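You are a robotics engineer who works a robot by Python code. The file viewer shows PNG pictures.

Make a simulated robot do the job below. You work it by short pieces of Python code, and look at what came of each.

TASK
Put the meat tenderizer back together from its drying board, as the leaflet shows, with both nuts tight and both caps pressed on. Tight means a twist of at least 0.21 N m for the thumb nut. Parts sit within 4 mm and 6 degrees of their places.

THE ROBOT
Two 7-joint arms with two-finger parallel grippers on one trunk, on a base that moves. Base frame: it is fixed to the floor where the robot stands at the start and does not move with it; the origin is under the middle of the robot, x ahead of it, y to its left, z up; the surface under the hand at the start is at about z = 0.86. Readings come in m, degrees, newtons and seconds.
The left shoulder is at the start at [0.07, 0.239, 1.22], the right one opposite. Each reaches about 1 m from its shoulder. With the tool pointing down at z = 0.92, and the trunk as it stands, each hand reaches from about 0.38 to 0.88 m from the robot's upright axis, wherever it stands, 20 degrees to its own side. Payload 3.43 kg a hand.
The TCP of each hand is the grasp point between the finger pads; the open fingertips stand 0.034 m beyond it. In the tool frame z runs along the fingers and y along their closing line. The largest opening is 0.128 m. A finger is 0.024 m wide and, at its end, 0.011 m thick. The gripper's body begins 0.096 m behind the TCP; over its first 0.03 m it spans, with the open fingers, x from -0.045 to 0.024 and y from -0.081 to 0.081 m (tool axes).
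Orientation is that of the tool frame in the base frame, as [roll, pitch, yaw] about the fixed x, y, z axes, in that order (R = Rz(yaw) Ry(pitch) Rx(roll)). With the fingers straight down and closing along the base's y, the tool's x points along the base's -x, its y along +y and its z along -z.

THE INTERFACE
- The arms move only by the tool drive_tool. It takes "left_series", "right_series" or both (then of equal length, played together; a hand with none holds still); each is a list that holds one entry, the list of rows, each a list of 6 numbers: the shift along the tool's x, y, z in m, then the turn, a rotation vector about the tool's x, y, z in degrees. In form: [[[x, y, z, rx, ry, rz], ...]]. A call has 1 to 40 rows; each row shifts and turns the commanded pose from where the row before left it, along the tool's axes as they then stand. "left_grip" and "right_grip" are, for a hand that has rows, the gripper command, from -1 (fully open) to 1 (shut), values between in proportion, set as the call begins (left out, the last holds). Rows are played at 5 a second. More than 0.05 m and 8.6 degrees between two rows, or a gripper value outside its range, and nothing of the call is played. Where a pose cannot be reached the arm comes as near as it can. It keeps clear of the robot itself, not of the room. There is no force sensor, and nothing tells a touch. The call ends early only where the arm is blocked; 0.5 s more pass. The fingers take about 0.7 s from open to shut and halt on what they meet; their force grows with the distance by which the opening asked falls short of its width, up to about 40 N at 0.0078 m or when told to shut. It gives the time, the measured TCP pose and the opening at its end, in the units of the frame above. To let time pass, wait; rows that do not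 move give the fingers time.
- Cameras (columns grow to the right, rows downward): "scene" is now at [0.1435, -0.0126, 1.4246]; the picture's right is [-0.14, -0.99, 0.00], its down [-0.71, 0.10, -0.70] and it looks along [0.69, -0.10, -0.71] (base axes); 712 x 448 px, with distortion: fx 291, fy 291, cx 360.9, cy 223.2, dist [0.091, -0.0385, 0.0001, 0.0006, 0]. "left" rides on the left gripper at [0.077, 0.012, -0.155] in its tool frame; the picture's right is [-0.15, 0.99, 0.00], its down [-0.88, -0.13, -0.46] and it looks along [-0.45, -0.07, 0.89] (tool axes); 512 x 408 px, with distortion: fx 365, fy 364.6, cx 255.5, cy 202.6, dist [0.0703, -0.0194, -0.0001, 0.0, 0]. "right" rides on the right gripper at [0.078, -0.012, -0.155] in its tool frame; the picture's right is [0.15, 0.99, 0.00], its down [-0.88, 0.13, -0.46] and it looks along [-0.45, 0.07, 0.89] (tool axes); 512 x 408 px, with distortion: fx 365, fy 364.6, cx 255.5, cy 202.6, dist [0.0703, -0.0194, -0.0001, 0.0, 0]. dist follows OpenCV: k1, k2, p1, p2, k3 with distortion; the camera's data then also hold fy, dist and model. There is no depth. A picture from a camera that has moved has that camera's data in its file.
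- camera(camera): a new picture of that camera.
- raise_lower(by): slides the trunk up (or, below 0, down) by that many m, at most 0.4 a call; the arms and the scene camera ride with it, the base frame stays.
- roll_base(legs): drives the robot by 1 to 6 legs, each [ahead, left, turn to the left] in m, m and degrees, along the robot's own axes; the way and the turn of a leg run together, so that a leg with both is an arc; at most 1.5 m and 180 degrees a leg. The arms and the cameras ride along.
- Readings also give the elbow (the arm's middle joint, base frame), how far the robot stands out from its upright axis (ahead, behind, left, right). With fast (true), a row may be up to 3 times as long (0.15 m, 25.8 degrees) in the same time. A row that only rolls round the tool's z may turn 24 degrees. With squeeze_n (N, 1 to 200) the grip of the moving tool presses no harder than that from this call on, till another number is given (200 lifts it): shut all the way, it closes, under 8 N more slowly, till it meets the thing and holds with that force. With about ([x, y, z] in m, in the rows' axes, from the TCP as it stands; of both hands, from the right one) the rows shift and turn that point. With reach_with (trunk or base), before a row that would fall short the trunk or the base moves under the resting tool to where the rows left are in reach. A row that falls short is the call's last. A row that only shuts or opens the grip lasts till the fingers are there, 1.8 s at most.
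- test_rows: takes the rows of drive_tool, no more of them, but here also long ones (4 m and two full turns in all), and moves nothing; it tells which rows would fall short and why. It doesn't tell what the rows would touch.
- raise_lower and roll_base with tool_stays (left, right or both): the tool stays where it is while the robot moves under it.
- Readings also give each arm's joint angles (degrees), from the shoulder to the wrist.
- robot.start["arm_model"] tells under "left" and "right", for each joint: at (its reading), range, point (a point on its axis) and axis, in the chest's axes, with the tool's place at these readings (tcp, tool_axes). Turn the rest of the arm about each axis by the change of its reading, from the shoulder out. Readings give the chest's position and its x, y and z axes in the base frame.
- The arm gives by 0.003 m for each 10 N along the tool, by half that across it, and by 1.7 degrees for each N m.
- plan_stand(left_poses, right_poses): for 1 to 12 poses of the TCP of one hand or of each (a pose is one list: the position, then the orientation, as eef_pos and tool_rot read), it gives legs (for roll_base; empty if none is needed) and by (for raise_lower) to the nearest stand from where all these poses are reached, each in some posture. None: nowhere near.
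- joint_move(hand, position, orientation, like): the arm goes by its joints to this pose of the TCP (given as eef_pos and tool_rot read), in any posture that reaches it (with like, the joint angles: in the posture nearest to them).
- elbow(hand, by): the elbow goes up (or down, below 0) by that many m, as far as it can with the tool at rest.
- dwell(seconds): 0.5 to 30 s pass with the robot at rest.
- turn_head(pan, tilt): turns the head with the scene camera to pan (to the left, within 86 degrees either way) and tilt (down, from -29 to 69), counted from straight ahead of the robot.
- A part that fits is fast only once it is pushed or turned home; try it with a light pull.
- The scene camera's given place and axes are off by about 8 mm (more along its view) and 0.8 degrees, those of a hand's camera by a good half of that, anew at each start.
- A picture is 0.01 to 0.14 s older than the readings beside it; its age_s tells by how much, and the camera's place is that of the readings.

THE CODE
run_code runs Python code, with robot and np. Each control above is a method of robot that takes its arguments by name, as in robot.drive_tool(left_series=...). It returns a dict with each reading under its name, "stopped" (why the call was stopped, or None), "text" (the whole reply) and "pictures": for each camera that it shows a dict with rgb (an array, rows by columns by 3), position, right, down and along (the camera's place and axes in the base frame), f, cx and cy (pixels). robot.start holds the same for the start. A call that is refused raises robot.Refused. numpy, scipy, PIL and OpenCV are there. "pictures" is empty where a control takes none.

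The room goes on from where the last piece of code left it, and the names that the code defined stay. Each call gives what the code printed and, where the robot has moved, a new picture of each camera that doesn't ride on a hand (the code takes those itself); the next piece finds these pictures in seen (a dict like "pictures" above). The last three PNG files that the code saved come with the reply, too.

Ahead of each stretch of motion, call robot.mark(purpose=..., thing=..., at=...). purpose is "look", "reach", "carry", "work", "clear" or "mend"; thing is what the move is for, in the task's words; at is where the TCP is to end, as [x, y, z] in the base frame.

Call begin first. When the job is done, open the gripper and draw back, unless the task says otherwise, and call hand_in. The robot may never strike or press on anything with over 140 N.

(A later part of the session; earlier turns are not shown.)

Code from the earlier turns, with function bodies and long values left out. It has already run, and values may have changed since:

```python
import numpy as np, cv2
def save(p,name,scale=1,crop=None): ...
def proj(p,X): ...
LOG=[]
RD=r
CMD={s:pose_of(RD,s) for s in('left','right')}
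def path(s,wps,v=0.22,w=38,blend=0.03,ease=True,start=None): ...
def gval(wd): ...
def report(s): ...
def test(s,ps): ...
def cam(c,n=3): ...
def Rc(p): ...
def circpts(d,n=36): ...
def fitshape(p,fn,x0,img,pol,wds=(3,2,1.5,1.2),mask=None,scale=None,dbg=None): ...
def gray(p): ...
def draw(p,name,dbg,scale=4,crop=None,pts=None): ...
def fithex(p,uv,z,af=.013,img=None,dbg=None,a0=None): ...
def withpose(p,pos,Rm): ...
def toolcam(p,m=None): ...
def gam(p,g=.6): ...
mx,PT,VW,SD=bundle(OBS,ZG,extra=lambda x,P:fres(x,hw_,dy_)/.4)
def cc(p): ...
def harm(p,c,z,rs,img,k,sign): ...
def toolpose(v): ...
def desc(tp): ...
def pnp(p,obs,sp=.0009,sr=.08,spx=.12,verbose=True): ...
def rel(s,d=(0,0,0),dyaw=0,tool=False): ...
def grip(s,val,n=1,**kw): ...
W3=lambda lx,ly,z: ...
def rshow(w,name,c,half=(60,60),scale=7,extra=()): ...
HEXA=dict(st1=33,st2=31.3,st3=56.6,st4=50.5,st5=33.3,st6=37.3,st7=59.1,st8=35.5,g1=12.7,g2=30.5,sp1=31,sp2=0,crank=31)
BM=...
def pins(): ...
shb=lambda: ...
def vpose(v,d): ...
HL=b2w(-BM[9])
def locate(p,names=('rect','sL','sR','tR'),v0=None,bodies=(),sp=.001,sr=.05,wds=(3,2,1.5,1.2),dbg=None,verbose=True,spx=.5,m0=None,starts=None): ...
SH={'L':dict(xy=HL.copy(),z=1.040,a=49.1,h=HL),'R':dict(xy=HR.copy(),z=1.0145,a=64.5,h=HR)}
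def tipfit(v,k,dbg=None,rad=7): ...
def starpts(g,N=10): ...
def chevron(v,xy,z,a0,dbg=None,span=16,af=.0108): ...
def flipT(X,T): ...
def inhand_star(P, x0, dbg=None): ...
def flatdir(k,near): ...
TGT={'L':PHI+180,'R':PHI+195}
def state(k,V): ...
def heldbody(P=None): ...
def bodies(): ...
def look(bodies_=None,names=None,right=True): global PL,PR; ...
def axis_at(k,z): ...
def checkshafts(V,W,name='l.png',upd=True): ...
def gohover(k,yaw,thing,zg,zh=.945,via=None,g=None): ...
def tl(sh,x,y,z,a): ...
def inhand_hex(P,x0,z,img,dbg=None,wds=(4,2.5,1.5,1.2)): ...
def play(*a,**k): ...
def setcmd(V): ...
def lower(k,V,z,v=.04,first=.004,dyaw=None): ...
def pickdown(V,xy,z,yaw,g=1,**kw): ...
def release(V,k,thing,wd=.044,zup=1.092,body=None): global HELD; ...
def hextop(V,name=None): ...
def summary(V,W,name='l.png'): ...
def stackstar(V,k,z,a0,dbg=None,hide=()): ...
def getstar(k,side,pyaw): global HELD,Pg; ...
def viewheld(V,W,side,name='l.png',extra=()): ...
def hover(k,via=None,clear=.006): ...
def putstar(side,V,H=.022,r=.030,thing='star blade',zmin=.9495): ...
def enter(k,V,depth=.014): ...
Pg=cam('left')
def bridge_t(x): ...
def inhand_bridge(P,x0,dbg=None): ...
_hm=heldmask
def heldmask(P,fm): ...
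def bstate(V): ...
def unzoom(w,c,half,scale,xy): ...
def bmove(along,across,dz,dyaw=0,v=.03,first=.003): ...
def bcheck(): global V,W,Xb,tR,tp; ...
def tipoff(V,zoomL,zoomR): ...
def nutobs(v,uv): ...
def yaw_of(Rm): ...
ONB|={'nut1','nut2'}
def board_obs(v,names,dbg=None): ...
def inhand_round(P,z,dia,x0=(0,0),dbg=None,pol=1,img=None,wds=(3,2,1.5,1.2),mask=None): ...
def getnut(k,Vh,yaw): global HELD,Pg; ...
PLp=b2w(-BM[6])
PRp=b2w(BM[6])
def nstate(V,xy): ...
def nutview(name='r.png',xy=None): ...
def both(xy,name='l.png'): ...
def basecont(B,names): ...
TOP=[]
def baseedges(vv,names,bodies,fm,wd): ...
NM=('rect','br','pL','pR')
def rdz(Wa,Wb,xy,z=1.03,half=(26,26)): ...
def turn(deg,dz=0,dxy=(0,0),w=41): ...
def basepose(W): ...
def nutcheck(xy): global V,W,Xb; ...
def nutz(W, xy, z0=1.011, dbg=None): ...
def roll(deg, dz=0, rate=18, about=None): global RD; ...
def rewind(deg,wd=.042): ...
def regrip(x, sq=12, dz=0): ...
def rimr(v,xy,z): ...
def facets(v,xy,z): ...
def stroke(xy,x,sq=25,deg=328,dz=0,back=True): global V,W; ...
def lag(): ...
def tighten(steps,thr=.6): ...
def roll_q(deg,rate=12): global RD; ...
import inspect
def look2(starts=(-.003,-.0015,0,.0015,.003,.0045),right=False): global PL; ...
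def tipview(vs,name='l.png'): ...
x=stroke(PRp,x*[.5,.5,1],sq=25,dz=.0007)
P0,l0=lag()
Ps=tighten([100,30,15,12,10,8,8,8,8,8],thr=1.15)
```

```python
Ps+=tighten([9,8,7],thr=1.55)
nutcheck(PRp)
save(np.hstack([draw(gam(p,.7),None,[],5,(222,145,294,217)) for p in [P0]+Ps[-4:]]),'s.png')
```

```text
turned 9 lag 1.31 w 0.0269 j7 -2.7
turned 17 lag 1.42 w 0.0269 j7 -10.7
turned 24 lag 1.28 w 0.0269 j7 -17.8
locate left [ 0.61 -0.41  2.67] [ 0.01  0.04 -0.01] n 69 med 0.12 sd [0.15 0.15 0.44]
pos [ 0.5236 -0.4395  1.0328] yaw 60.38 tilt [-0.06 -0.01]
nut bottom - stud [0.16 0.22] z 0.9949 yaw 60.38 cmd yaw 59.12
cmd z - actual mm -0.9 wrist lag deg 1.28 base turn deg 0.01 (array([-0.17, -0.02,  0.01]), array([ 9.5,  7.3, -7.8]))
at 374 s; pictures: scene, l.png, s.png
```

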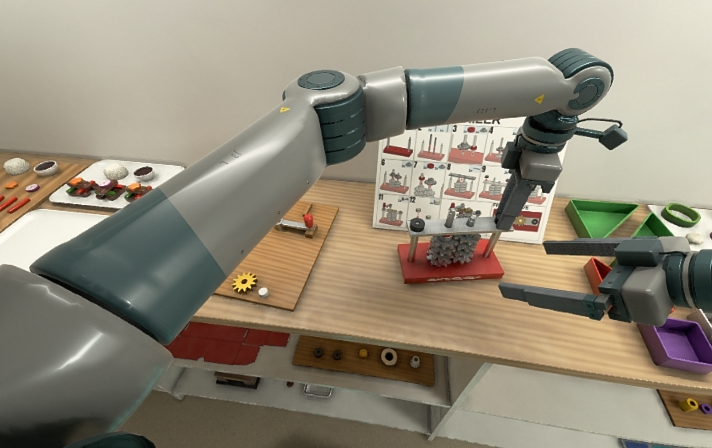

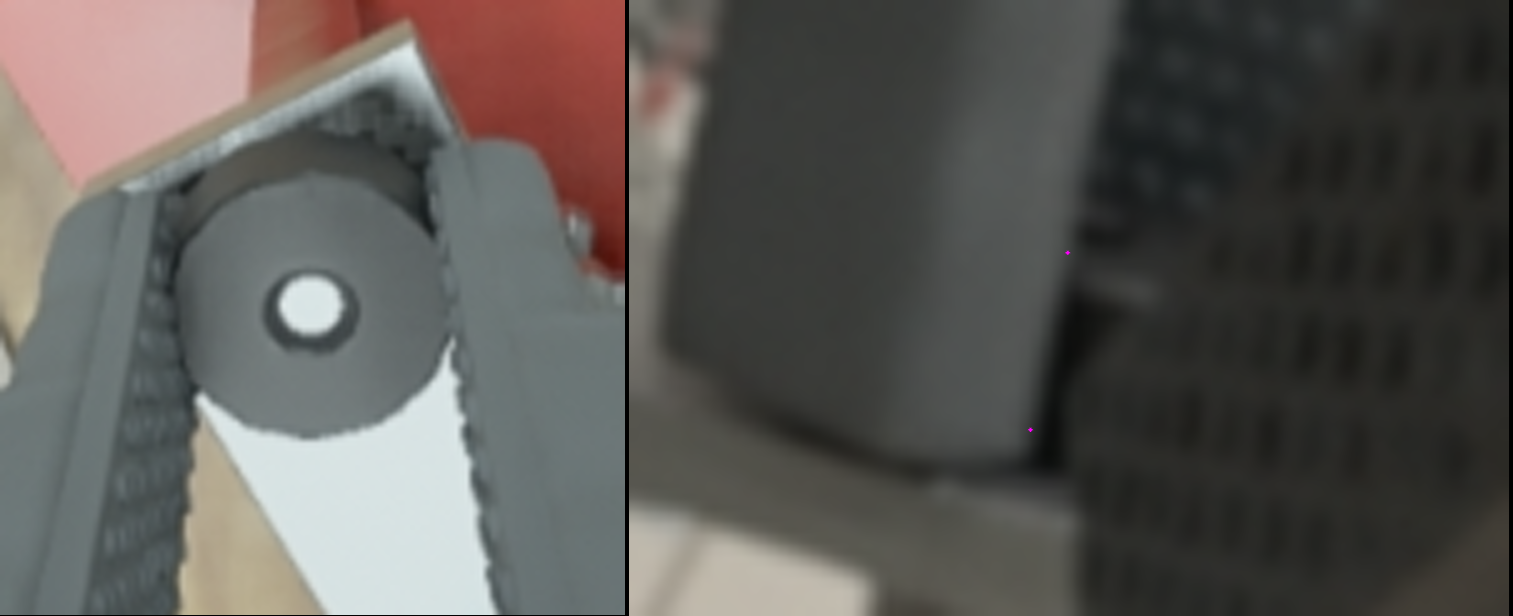

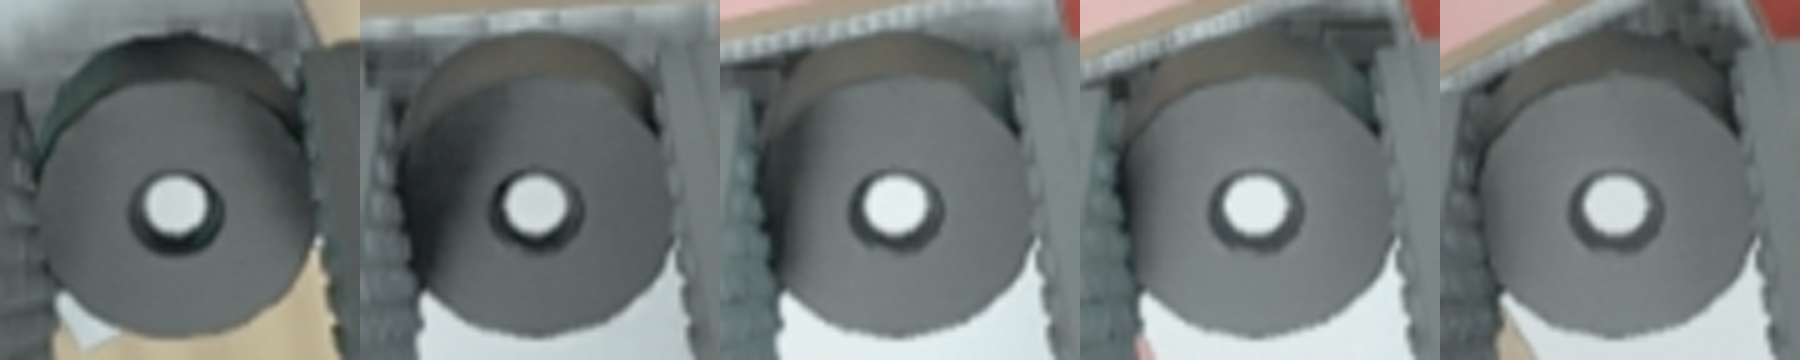

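```python
def lg_(P):
    l=yaw_of(toolpose(cc(P))[1])-yaw_of(P['cmd']['left'][1]);return (l+180)%360-180
last=None
for P in LOG[-140:]:
    if P['cam']!='left':continue
    t=P['rd'].get('time',P['rd'].get('t'))
    c=P['cmd']['left'][0]
    if np.linalg.norm(c[:2]-PLp)<.005 or np.linalg.norm(c[:2]-PRp)<.005:
        s=(t,round(lg_(P),2),P['rd']['left_gripper_width'],P['rd']['left_joint angles'][6])
        if s!=last: print(P['id'],s)
        last=s
def phase(P,z):
    t=toolcam(P);x=fitshape(t,lambda y:tl(circpts(y[2],36),y[0],y[1],z,0),[0,0,.0098],gray(P),1,wds=(3,2,1.5,1.2),scale=1e-3)[0]
    th=np.radians(np.arange(125,236,1.));rr=np.arange(.012,.0175,.0001);out=[]
    for a in th:
        X=np.c_[x[0]+rr*np.cos(a),x[1]+rr*np.sin(a),np.full(len(rr),z)];u=proj(t,X)
        from scipy.ndimage import map_coordinates
        g=map_coordinates(gray(P),[u[:,1],u[:,0]],order=3);d=np.abs(np.gradient(g));w=np.clip(d-.5*d.max(),0,None);out.append((rr*w).sum()/w.sum())
    out=np.array(out);out-=np.polyval(np.polyfit(th-np.pi,out,2),th-np.pi)
    return [(n,round(abs((out*np.exp(-1j*n*th)).mean())*2e3,3),round(np.degrees(-np.angle((out*np.exp(-1j*n*th)).mean()))/n,1)) for n in (12,14,16,18)]
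for P in [P0]+Ps: print(phase(P,.024))
```

```text
147 (250.8, np.float64(0.07), 0.0268, 166.9)
149 (252.1, np.float64(0.11), 0.0268, 167.0)
151 (252.9, np.float64(-0.07), 0.0268, 166.9)
153 (258.2, np.float64(0.26), 0.0268, -12.8)
155 (260.7, np.float64(0.12), 0.0267, -163.0)
157 (265.0, np.float64(-0.01), 0.0417, 165.0)
159 (266.9, np.float64(-0.04), 0.029, 165.0)
160 (271.0, np.float64(-0.14), 0.0273, -163.1)
162 (275.7, np.float64(0.03), 0.0425, 165.1)
164 (282.9, np.float64(0.06), 0.0285, -163.0)
166 (288.0, np.float64(0.22), 0.0425, 165.1)
168 (294.6, np.float64(-0.0), 0.029, -162.8)
170 (299.1, np.float64(0.38), 0.0419, 165.5)
172 (300.4, np.float64(0.47), 0.0274, 165.5)
173 (302.0, np.float64(0.18), 0.027, 105.2)
174 (303.4, np.float64(0.45), 0.027, 55.6)
175 (304.9, np.float64(0.84), 0.027, 6.1)
178 (305.8, np.float64(1.4), 0.027, -8.3)
181 (306.5, np.float64(0.36), 0.0439, -9.6)
186 (321.1, np.float64(0.13), 0.027, 157.5)
188 (322.4, np.float64(0.23), 0.027, 164.0)
191 (323.9, np.float64(0.19), 0.027, 164.1)
194 (329.1, np.float64(0.53), 0.027, -165.3)
197 (333.5, np.float64(0.17), 0.0417, 162.5)
199 (339.5, np.float64(0.37), 0.0283, -165.3)
201 (343.9, np.float64(0.53), 0.0426, 162.6)
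203 (350.0, np.float64(0.09), 0.0286, -165.8)
205 (354.6, np.float64(0.69), 0.0416, 162.6)
207 (360.9, np.float64(0.69), 0.0273, -165.3)
209 (365.4, np.float64(0.71), 0.0416, 162.6)
211 (366.7, np.float64(0.58), 0.0277, 162.7)
212 (369.1, np.float64(0.21), 0.0269, 62.5)
213 (370.2, np.float64(1.04), 0.0269, 33.0)
214 (371.3, np.float64(0.84), 0.0269, 17.8)
215 (372.1, np.float64(1.16), 0.0269, 6.2)
218 (372.9, np.float64(1.31), 0.0269, -2.7)
219 (373.5, np.float64(1.42), 0.0269, -10.7)
220 (374.2, np.float64(1.28), 0.0269, -17.8)
[(12, np.float64(0.032), np.float64(-12.9)), (14, np.float64(0.041), np.float64(10.6)), (16, np.float64(0.074), np.float64(9.5)), (18, np.float64(0.046), np.float64(0.4))]
[(12, np.float64(0.153), np.float64(8.3)), (14, np.float64(0.065), np.float64(6.7)), (16, np.float64(0.076), np.float64(-8.6)), (18, np.float64(0.049), np.float64(-8.4))]
[(12, np.float64(0.089), np.float64(7.0)), (14, np.float64(0.13), np.float64(6.3)), (16, np.float64(0.07), np.float64(10.0)), (18, np.float64(0.071), np.float64(-5.6))]
[(12, np.float64(0.103), np.float64(6.2)), (14, np.float64(0.131), np.float64(4.5)), (16, np.float64(0.098), np.float64(10.6)), (18, np.float64(0.081), np.float64(-8.1))]
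[(12, np.float64(0.124), np.float64(6.0)), (14, np.float64(0.145), np.float64(4.0)), (16, np.float64(0.094), np.float64(10.8)), (18, np.float64(0.086), np.float64(-8.4))]
[(12, np.float64(0.104), np.float64(4.3)), (14, np.float64(0.158), np.float64(3.6)), (16, np.float64(0.118), np.float64(10.0)), (18, np.float64(0.1), np.float64(-8.5))]
[(12, np.float64(0.098), np.float64(3.6)), (14, np.float64(0.169), np.float64(3.4)), (16, np.float64(0.126), np.float64(9.8)), (18, np.float64(0.113), np.float64(-8.3))]
[(12, np.float64(0.162), np.float64(7.9)), (14, np.float64(0.044), np.float64(4.3)), (16, np.float64(0.05), np.float64(-9.7)), (18, np.float64(0.078), np.float64(8.0))]
at 374 s; pictures: none, as the robot has not moved
```

```python
robot.mark(purpose='clear',thing='thumb nut',at=[float(PRp[0]),float(PRp[1]),1.092])
grip('left',gval(.046),2,quiet=True);HELD={}
V,W=look();print('lag after release',lag()[1],'nut top',nutz(W,PRp,1.0077));both(PRp,'s.png')
NOSYNC=False;TOP.append((PRp,.9936,PRp,1.008,.016));setcmd(V)
print(HEXA)
p0=CMD['left'][0];y0=yaw_of(CMD['left'][1]);yaw=87.7
wg=[([p0[0],p0[1]+.003,1.092],y0),(np.r_[HL+[.02,.10],1.096],y0+8),(np.r_[PT['g1'][:2],.995],yaw),(np.r_[PT['g1'][:2],.945],yaw)]
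ps=path('left',wg,v=[.14,.22,.22,.12]);print(len(ps));test('left',ps)
```

```text
locate left [0.18 0.96 0.16] [0.07 0.03 0.01] n 108 med 0.31 sd [0.13 0.12 0.3 ]
pos [ 0.5236 -0.4386  1.0319] yaw 59.80 tilt [-0.11  0.21]
lag after release 0.6798529233831516 nut top (np.float64(1007.85), 0.12)
{'st1': 33, 'st2': 31.3, 'st3': 56.6, 'st4': 50.5, 'st5': 33.3, 'st6': 37.3, 'st7': 59.1, 'st8': 35.5, 'g1': 12.7, 'g2': 30.5, 'sp1': 31, 'sp2': 0, 'crank': 31}
23
every row is in reach
at 375 s; pictures: scene, s.png
```

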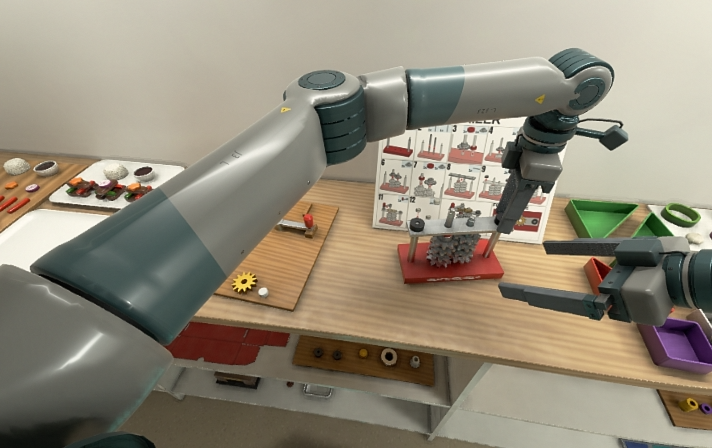

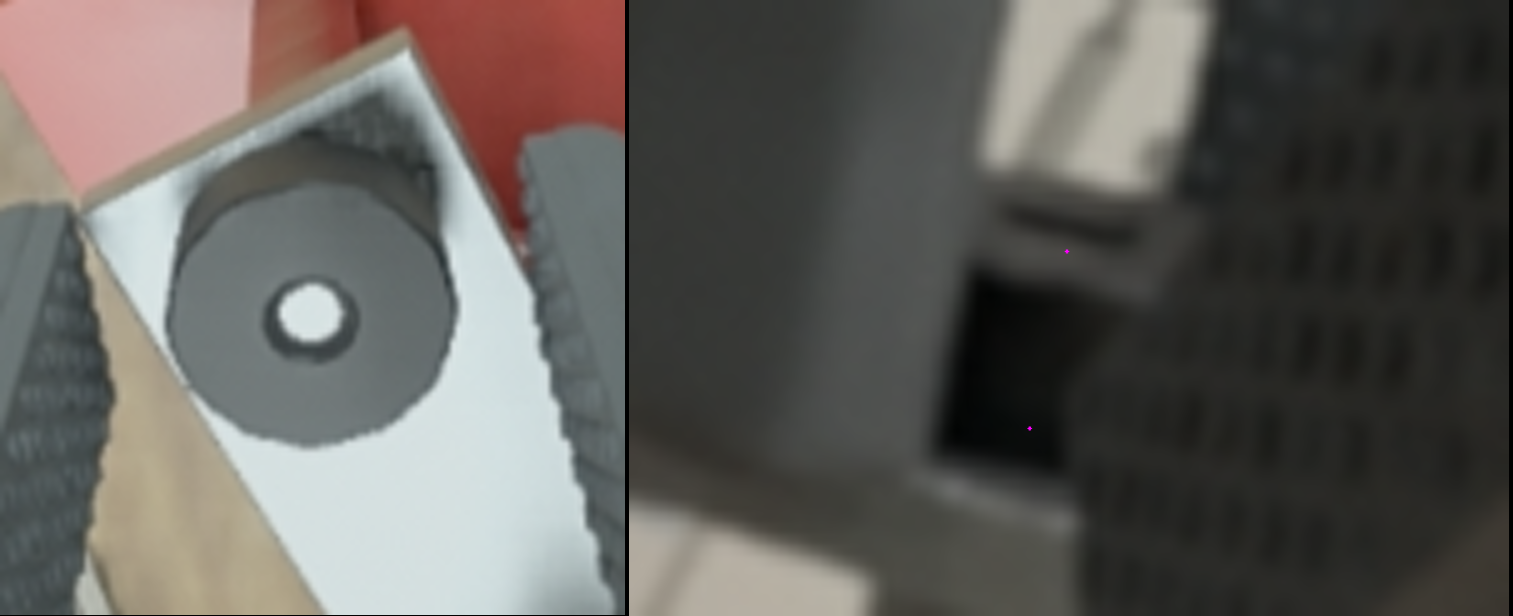

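```python
def vislag(P,xy):
    best=None
    v=locate(P,NM,bodies=bodies(),sp=.0015,sr=.35,verbose=False,starts=(0,-.002,.002))
    v=locate(P,NM,v0=v,bodies=bodies(),sp=.0015,sr=.35,verbose=False,starts=(0,),wds=(1.5,1.2))
    tp,tR=toolpose(v);l=(yaw_of(tR)-yaw_of(P['cmd']['left'][1])+180)%360-180
    return round(l,2),round(lg_(P),2),desc((tp,tR))
for P in LOG[145:]:
    if P['cam']=='left' and P['id'] in (157,160,164,166,168,170,172,173,174,175,178,181,194,197,199,201,203,205,207,209,211,212,213,214,215,216,218,219,220,221,223,225):
        try: print(P['id'],P['rd']['left_joint angles'][6],P['rd']['left_gripper_width'],vislag(P,PRp))
        except Exception as e: print(P['id'],e)
```

```text
157 165.0 0.0417 (np.float64(-0.08), np.float64(-0.01), 'pos [ 0.5555 -0.2673  1.0325] yaw 233.98 tilt [0.31 0.96]')
160 -163.1 0.0273 (np.float64(-0.41), np.float64(-0.14), 'pos [ 0.5567 -0.2626  1.0316] yaw -94.35 tilt [ 0.2  -0.06]')
164 -163.0 0.0285 (np.float64(-0.12), np.float64(0.06), 'pos [ 0.5563 -0.2651  1.0316] yaw -94.06 tilt [ 0.14 -0.27]')
166 165.1 0.0425 (np.float64(0.35), np.float64(0.22), 'pos [ 0.5562 -0.2657  1.0311] yaw 234.41 tilt [ 0.33 -0.09]')
168 -162.8 0.029 (np.float64(-0.04), np.float64(-0.0), 'pos [ 0.556  -0.2655  1.0314] yaw -93.98 tilt [ 0.45 -0.46]')
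170 165.5 0.0419 (np.float64(0.51), np.float64(0.38), 'pos [ 0.5543 -0.268   1.0312] yaw 234.57 tilt [0.69 0.64]')
172 165.5 0.0274 (np.float64(0.51), np.float64(0.47), 'pos [ 0.5551 -0.2679  1.0314] yaw 234.57 tilt [0.51 0.69]')
173 105.2 0.027 (np.float64(0.29), np.float64(0.18), 'pos [ 0.5548 -0.2659  1.0295] yaw 174.35 tilt [0.34 0.11]')
174 55.6 0.027 (np.float64(0.65), np.float64(0.45), 'pos [ 0.5552 -0.2656  1.0307] yaw 124.70 tilt [0.53 0.21]')
175 6.1 0.027 (np.float64(1.17), np.float64(0.84), 'pos [ 0.5553 -0.2654  1.0304] yaw 75.23 tilt [ 0.6  -0.02]')
178 -8.3 0.027 (np.float64(1.87), np.float64(1.4), 'pos [ 0.5555 -0.2656  1.0306] yaw 60.92 tilt [ 0.41 -0.08]')
181 -9.6 0.0439 (np.float64(0.81), np.float64(0.36), 'pos [ 0.5539 -0.2672  1.032 ] yaw 59.87 tilt [ 0.04 -0.04]')
194 -165.3 0.027 (np.float64(0.77), np.float64(0.53), 'pos [ 0.5244 -0.4383  1.0347] yaw -87.11 tilt [ 0.01 -0.12]')
197 162.5 0.0417 (np.float64(0.63), np.float64(0.17), 'pos [ 0.5247 -0.4402  1.0338] yaw 240.75 tilt [-0.    0.07]')
199 -165.3 0.0283 (np.float64(0.76), np.float64(0.37), 'pos [ 0.5243 -0.4386  1.0315] yaw -87.13 tilt [ 0.07 -0.14]')
201 162.6 0.0426 (np.float64(0.98), np.float64(0.53), 'pos [ 0.5242 -0.4386  1.0322] yaw 241.09 tilt [-0.33 -0.54]')
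203 -165.8 0.0286 (np.float64(0.35), np.float64(0.09), 'pos [ 0.5245 -0.4393  1.0317] yaw -87.54 tilt [-0.06 -0.26]')
205 162.6 0.0416 (np.float64(1.06), np.float64(0.69), 'pos [ 0.525  -0.4391  1.0326] yaw 241.18 tilt [-0.35 -0.53]')
207 -165.3 0.0273 (np.float64(1.01), np.float64(0.69), 'pos [ 0.5245 -0.4387  1.0314] yaw -86.87 tilt [-0.07  0.05]')
209 162.6 0.0416 (np.float64(1.18), np.float64(0.71), 'pos [ 0.5252 -0.4391  1.0335] yaw 241.29 tilt [-0.44 -0.57]')
211 162.7 0.0277 (np.float64(1.1), np.float64(0.58), 'pos [ 0.5249 -0.439   1.0333] yaw 241.22 tilt [-0.18 -0.49]')
212 62.5 0.0269 (np.float64(0.39), np.float64(0.21), 'pos [ 0.5238 -0.4386  1.033 ] yaw 140.50 tilt [-0.13 -0.54]')
213 33.0 0.0269 (np.float64(1.53), np.float64(1.04), 'pos [ 0.5252 -0.438   1.0321] yaw 111.64 tilt [-0.66  0.07]')
214 17.8 0.0269 (np.float64(0.95), np.float64(0.84), 'pos [ 0.5244 -0.4397  1.0322] yaw 96.06 tilt [-0.47  0.05]')
215 6.2 0.0269 (np.float64(1.18), np.float64(1.16), 'pos [ 0.524  -0.4372  1.0307] yaw 84.30 tilt [-0.24 -0.79]')
216 6.2 0.0269 (np.float64(1.15), np.float64(1.16), 'pos [ 0.5238 -0.4379  1.0307] yaw 84.27 tilt [-0.16 -0.49]')
218 -2.7 0.0269 (np.float64(1.37), np.float64(1.31), 'pos [ 0.524  -0.4375  1.0326] yaw 75.49 tilt [-0.27 -0.73]')
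219 -10.7 0.0269 (np.float64(1.79), np.float64(1.42), 'pos [ 0.525  -0.4378  1.0319] yaw 67.90 tilt [-0.54 -0.53]')
220 -17.8 0.0269 (np.float64(1.38), np.float64(1.28), 'pos [ 0.525  -0.4377  1.0321] yaw 60.49 tilt [-0.61 -0.68]')
221 -17.8 0.0269 (np.float64(1.37), np.float64(1.28), 'pos [ 0.525  -0.4378  1.0322] yaw 60.49 tilt [-0.6  -0.68]')
223 -18.4 0.0459 (np.float64(0.81), np.float64(0.68), 'pos [ 0.5247 -0.4383  1.0317] yaw 59.93 tilt [-0.74 -0.64]')
225 -18.4 0.0459 (np.float64(1.04), np.float64(0.68), 'pos [ 0.5245 -0.4388  1.0315] yaw 60.15 tilt [-0.47  0.37]')
at 375 s; pictures: none, as the robot has not moved
```

```python
NOSYNC=True
robot.mark(purpose='work',thing='thumb nut',at=[float(PRp[0]),float(PRp[1]),1.032])
x=inhand_round(PL,toolpose(V)[0][2]-1.0076,.0098);HELD=dict(c=np.array([0,0,.038]),a=0,r=.016,h=.014,H=.014)
regrip(x*[.5,.5,1],200);Pa,l0=lag();print('lag0',l0)
Ps2=tighten([12,8,8],thr=1.6)
nutcheck(PRp)
save(np.hstack([draw(gam(p,.7),None,[],6,(222,145,294,217)) for p in [Pa]+Ps2]),'s.png')
```

```text
in hand round [-1.09 -0.16 10.  ] res 0.13
left t 376.4 pos [ 0.5229 -0.4376  1.0316] yaw 59.8 err mm [-1.   0.6 -0.3] deg [ 0.08 -0.02  0.68] w 0.0268 q [91.9, -4.9, -86.8, 66.8, -89.7, 93.4, -18.3] chz 1.2336 stop None
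lag0 0.6874459008052725
turned 12 lag 1.59 w 0.0268 j7 -29.5
turned 20 lag 1.46 w 0.0268 j7 -37.4
turned 28 lag 1.68 w 0.0268 j7 -45.2
locate left [ 0.62  0.24 -0.67] [ 0.   -0.04  0.02] n 85 med 0.2 sd [0.13 0.16 0.29]
pos [ 0.5236 -0.4402  1.0314] yaw 32.81 tilt [0.09 0.02]
nut bottom - stud [ 0.2  -0.41] z 0.9934 yaw 32.81 cmd yaw 31.12
cmd z - actual mm 0.5 wrist lag deg 1.68 base turn deg -0.02 (array([-0.19, -0.02, -0.01]), array([ 9.4,  7.4, -7.7]))
at 379 s; pictures: scene, l.png, s.png
```

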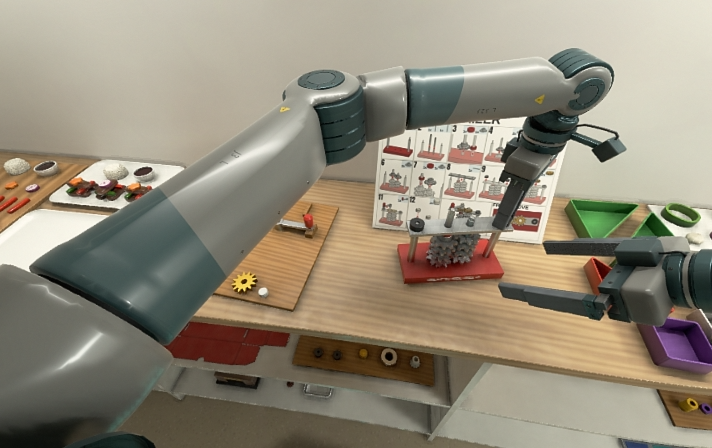

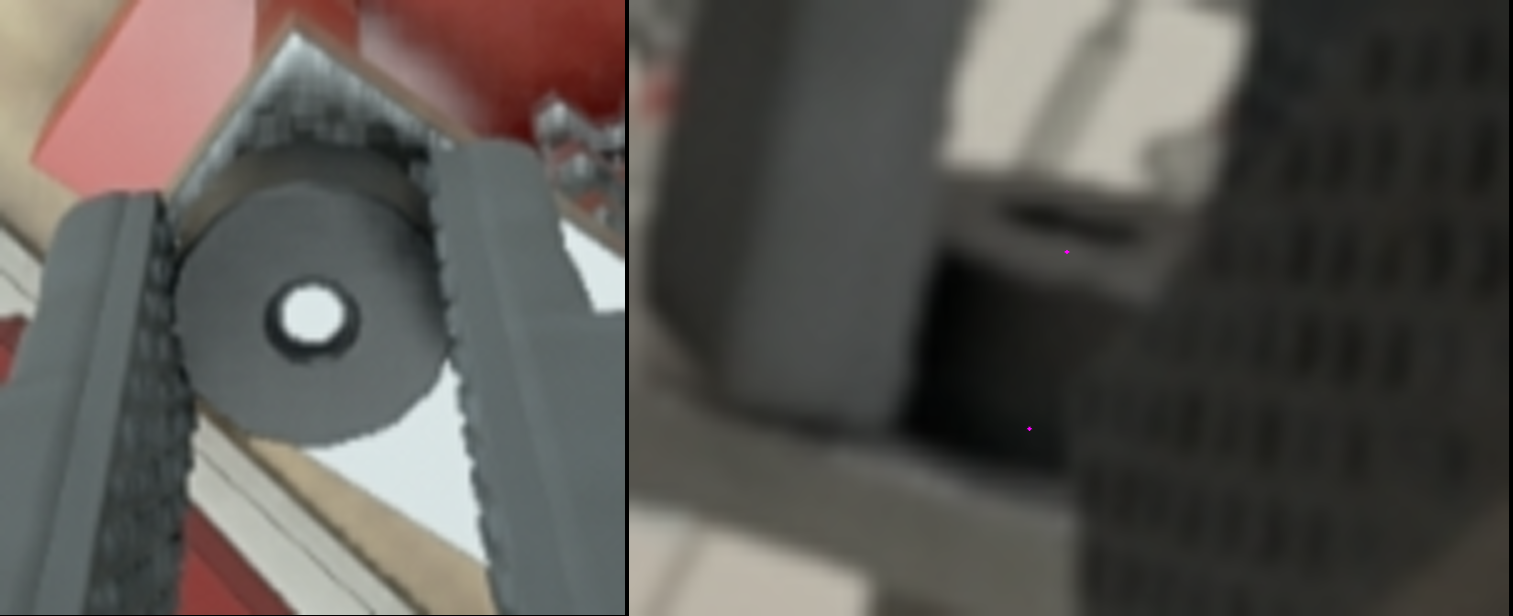

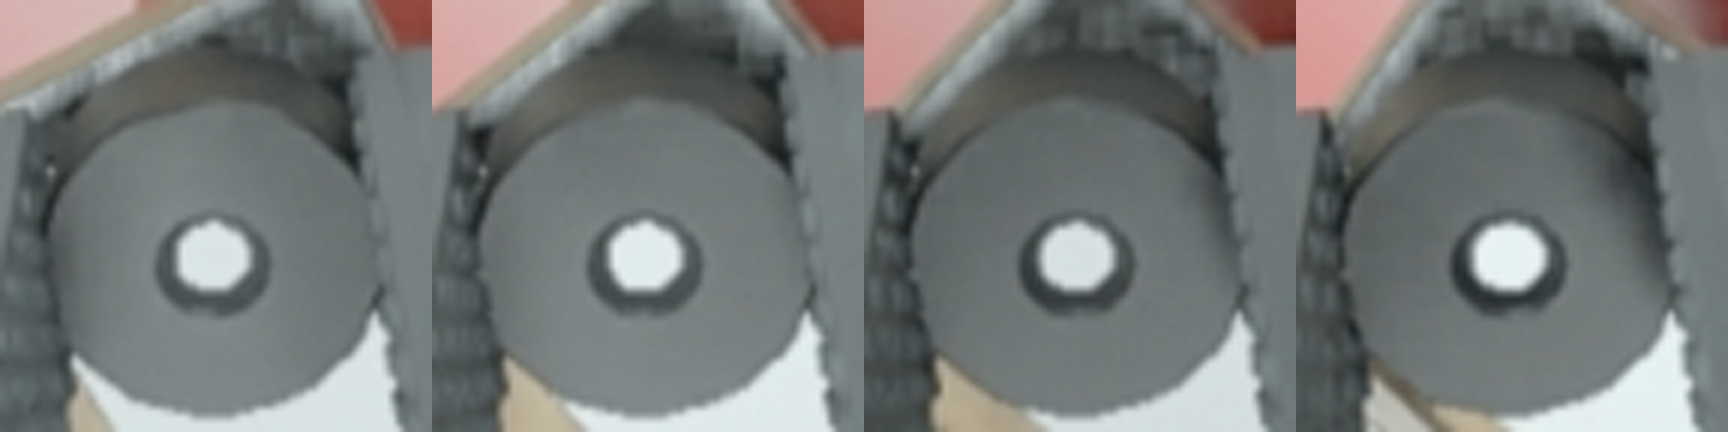

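```python
robot.mark(purpose='clear',thing='thumb nut',at=[float(PRp[0]),float(PRp[1]),1.092])
grip('left',gval(.046),2,quiet=True);HELD={}
V,W=look();print('lag after release',lag()[1],'nut top',nutz(W,PRp,1.0077));both(PRp,'s.png')
NOSYNC=False;setcmd(V)
p0=CMD['left'][0];y0=yaw_of(CMD['left'][1]);yaw=57.7
robot.mark(purpose='reach',thing='gear',at=[float(PT['g1'][0]),float(PT['g1'][1]),.9035])
wg=[([p0[0],p0[1]+.002,1.094],y0),(np.r_[HL+[.02,.10],1.098],y0+8),(np.r_[PT['g1'][:2],.995],yaw),(np.r_[PT['g1'][:2],.945],yaw)]
ps=path('left',wg,v=[.14,.22,.22,.12])
play(left=ps,lg=gval(.072),quiet=True);report('left')
P=cam('left');v=cc(P);d=[];o=board_obs(v,ONB,d);print([a[2] for a in o]);Vh=pnp(P,o);Vh['dbg']=d;print(desc(toolpose(Vh)),desc(toolpose(v)))
save(draw(gam(Vh,.8),None,d,2),'l.png')
```

```text
locate left [ 0.95 -0.17 -0.65] [-0.05  0.02  0.01] n 83 med 0.19 sd [0.13 0.14 0.29]
pos [ 0.5242 -0.438   1.03  ] yaw 31.70 tilt [0.   0.04]
lag after release 0.5658348389941352 nut top (np.float64(1007.89), 0.13)
left t 385.3 pos [0.7042 0.2497 0.9457] yaw 58.2 err mm [-6.2  2.3  0.7] deg [-0.1  -0.02  0.38] w 0.0717 q [76.0, 86.5, -82.6, 113.1, -93.5, 84.0, -64.9] chz 1.2278 stop None
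['g1']
pnp [-0.09 -0.35 -0.12] [-0.  0. -0.] res [0.]
pos [0.7036 0.2495 0.9455] yaw 58.10 tilt [0.06 0.01] pos [0.7036 0.2499 0.9457] yaw 58.11 tilt [0.06 0.01]
at 385 s; pictures: scene, s.png, l.png
```

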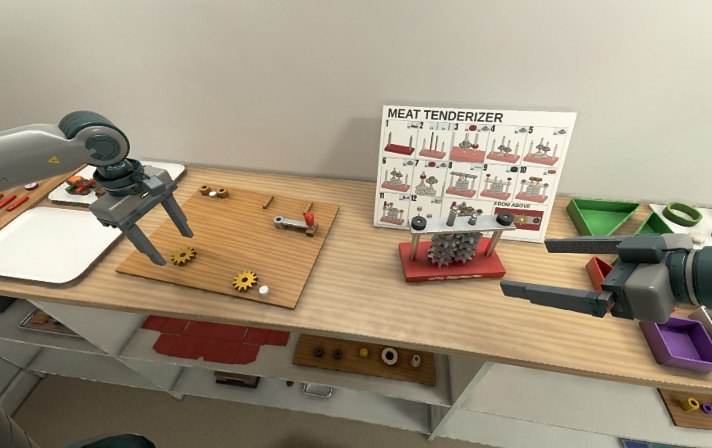

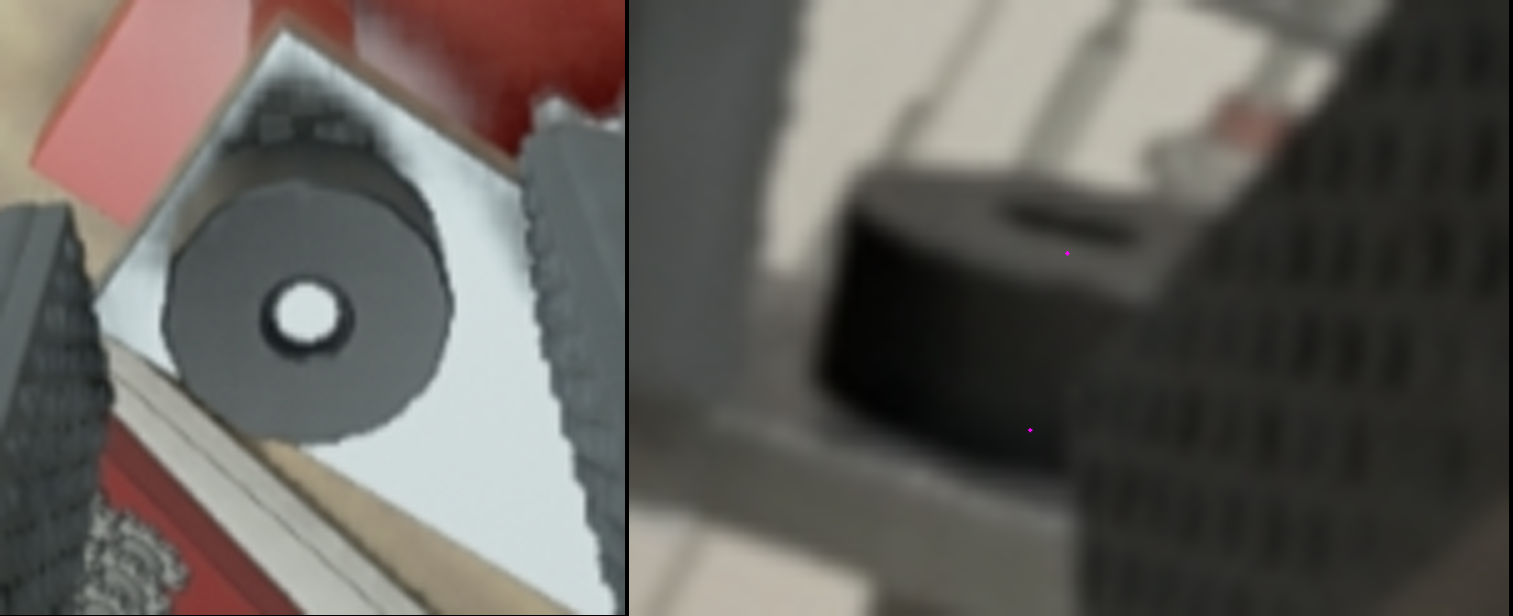

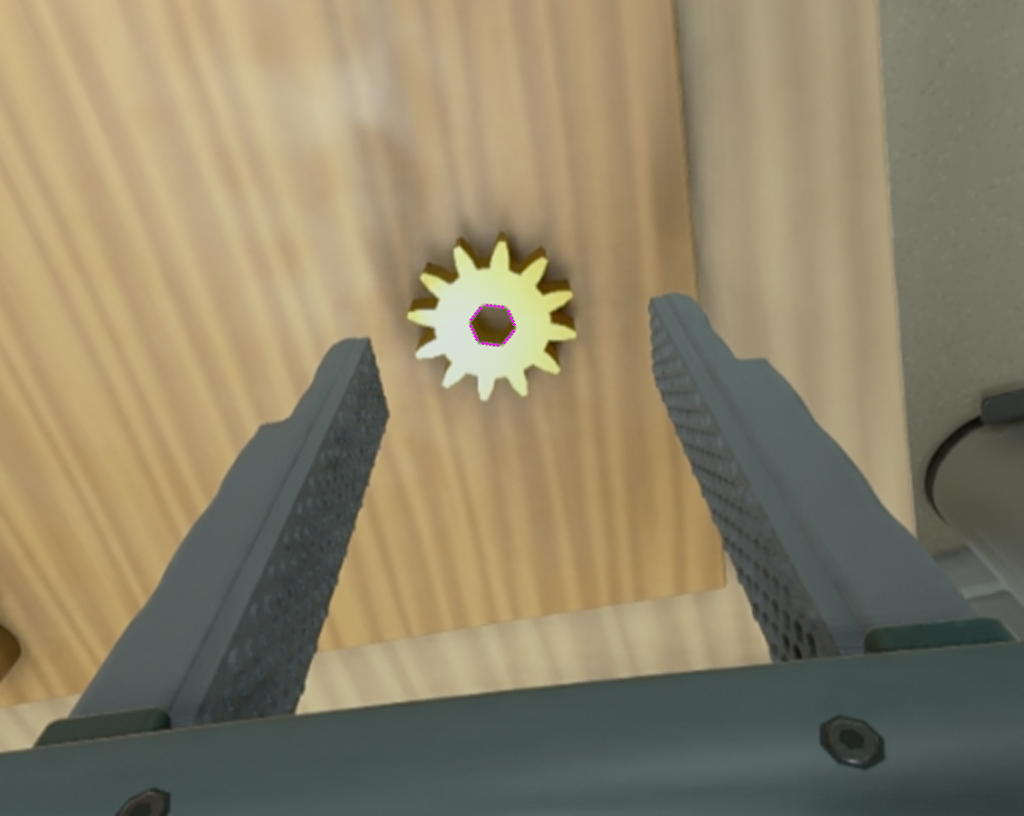

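```python
def gearmeas(V,k):
    d=[];f=fithex(V,proj(V,PT[k]),PT[k][2],dbg=d,a0=HEXA[k]);x=f[0]
    t=harm(V,x[:2],PT[k][2],[.020,.021,.022,.023],gray(V),12,1)
    print(k,'hex',x.round(4),'res',round(f[1],2),'teeth',t);return x,t[0]
x,T=gearmeas(Vh,'g1')
tp=toolpose(Vh)
pts=[(proj(Vh,np.c_[x[0]+.025*np.cos(np.radians(T+30*np.arange(12))),x[1]+.025*np.sin(np.radians(T+30*np.arange(12))),np.full(12,.879)]),None)]
save(draw(gam(Vh,.9),None,pts,7,(190,105,305,215)),'l.png')
```

```text
g1 hex [ 0.7104  0.2474  0.0126 12.6279] res 0.08 teeth (np.float64(12.851459283247046), np.float64(37.78015790613988))
at 385 s; pictures: l.png
```

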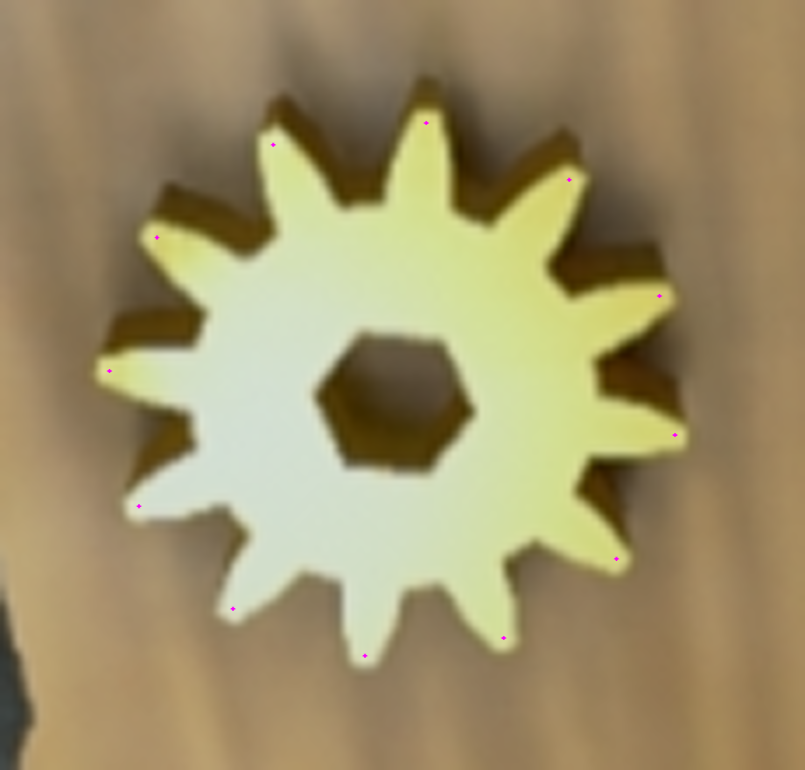

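```python
def getgear(k,Vh,x,T,yaw):
    global HELD,Pg
    dy=yaw_of(CMD['left'][1])-yaw_of(toolpose(Vh)[1])
    pickdown(Vh,x[:2],.9035,yaw+dy);ONB.discard(k);assert .046<RD['left_gripper_width']<.054,RD['left_gripper_width']
    Pg=cam('left');zg=np.mean([RD['left_eef_pos'][2],toolpose(cc(Pg))[0][2],.9045]);d=[]
    a0=(x[3]+30-yaw)%60;xh=inhand_hex(Pg,[0,0,a0],zg-.879,gray(Pg),dbg=d);Pg['dbg']=d;print('zg',zg,'a0',a0)
    HELD=dict(c=np.array([xh[0],xh[1],zg-.867]),a=xh[3]-30,r=.028,h=.012,H=.012,zd=zg-.867)
    save(draw(gam(Pg,.9),None,d,6,(185,115,330,250)),'l.png');print(HELD)
getgear('g1',Vh,x,T,57.8)
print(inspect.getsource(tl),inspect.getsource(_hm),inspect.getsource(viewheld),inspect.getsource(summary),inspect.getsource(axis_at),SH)
```

```text
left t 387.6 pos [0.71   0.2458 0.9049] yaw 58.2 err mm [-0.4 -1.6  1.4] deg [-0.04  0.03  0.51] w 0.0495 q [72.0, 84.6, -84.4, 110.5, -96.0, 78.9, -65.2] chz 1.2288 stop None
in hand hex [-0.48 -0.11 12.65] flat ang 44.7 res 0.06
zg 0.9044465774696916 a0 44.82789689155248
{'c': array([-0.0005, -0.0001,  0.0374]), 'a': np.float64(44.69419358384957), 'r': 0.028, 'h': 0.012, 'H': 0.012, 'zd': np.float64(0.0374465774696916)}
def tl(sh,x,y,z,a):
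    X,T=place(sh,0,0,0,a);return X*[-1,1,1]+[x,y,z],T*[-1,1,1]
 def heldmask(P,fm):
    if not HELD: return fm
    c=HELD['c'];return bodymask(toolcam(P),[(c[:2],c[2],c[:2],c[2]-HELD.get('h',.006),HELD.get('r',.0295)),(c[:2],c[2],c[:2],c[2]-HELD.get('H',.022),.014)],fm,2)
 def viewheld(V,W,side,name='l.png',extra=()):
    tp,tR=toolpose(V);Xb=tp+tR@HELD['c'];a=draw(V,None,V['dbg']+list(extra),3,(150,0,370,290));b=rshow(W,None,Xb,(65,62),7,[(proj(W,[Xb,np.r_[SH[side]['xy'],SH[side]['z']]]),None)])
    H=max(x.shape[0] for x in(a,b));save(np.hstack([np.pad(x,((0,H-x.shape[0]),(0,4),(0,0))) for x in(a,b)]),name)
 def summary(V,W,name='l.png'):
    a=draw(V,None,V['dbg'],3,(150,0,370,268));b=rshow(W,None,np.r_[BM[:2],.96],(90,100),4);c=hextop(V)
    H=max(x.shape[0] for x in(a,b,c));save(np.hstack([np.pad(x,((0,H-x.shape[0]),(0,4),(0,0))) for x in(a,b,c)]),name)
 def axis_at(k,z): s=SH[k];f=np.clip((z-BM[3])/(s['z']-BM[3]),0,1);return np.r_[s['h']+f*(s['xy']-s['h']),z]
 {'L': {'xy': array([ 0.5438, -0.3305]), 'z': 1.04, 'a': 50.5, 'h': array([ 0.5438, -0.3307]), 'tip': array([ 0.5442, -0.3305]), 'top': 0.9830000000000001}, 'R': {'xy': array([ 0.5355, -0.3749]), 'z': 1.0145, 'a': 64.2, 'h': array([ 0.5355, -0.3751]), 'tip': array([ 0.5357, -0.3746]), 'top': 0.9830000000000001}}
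at 388 s; pictures: scene, l.png
```

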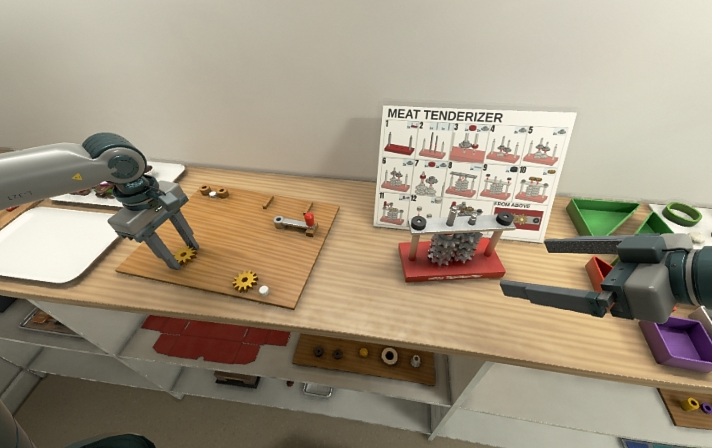

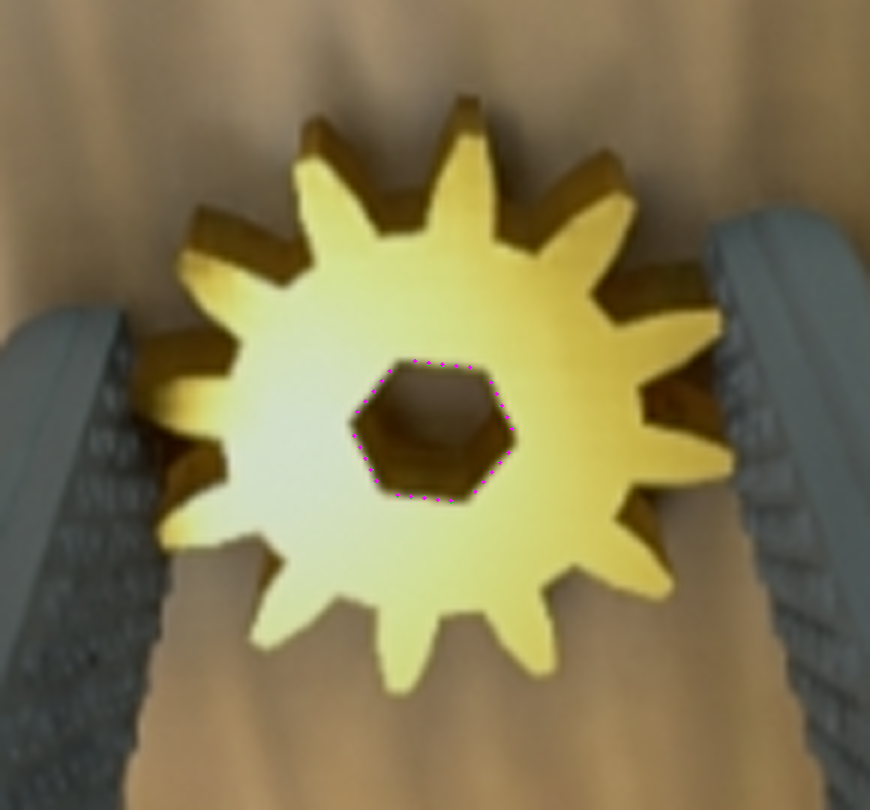

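```python
SH['L']['top']=SH['R']['top']=.9936
HELD['yaw']=flatdir('L',TGT['L'])-HELD['a']+60;print(HELD['yaw'])
robot.mark(purpose='carry',thing='gear',at=[float(HL[0]),float(HL[1]),1.031])
hover('L',via=[rel('left',(0,0,.055))]);report('left')
V,W=look();state('L',V);viewheld(V,W,'L')
Pold=[P for P in LOG[140:150] if P['cam']=='right'][0]
save(np.hstack([rshow(withpose(p,W['position'],Rc(W)),None,np.r_[BM[:2],.96],(80,80),5) for p in (Pold,PR)]),'s.png')
```

```text
95.80580641615043
left t 392.5 pos [ 0.5475 -0.3327  1.0795] yaw 95.8 err mm [ 1.5 -2.5 -0.9] deg [-0.08  0.07 -0.  ] w 0.0495 q [95.5, 10.2, -82.7, 87.2, -85.1, 98.2, 23.8] chz 1.2202 stop None
locate left [-0.21 -0.97  0.12] [-0.    0.    0.03] n 105 med 0.28 sd [0.1  0.15 0.47]
pos [ 0.5473 -0.3336  1.0797] yaw 95.88 tilt [-0.11 -0.15]
part bottom - axis mm [ 3.41 -2.71] z 1.0423 vs tip 2.3 hex err 0.1
at 392 s; pictures: scene, l.png, s.png
```

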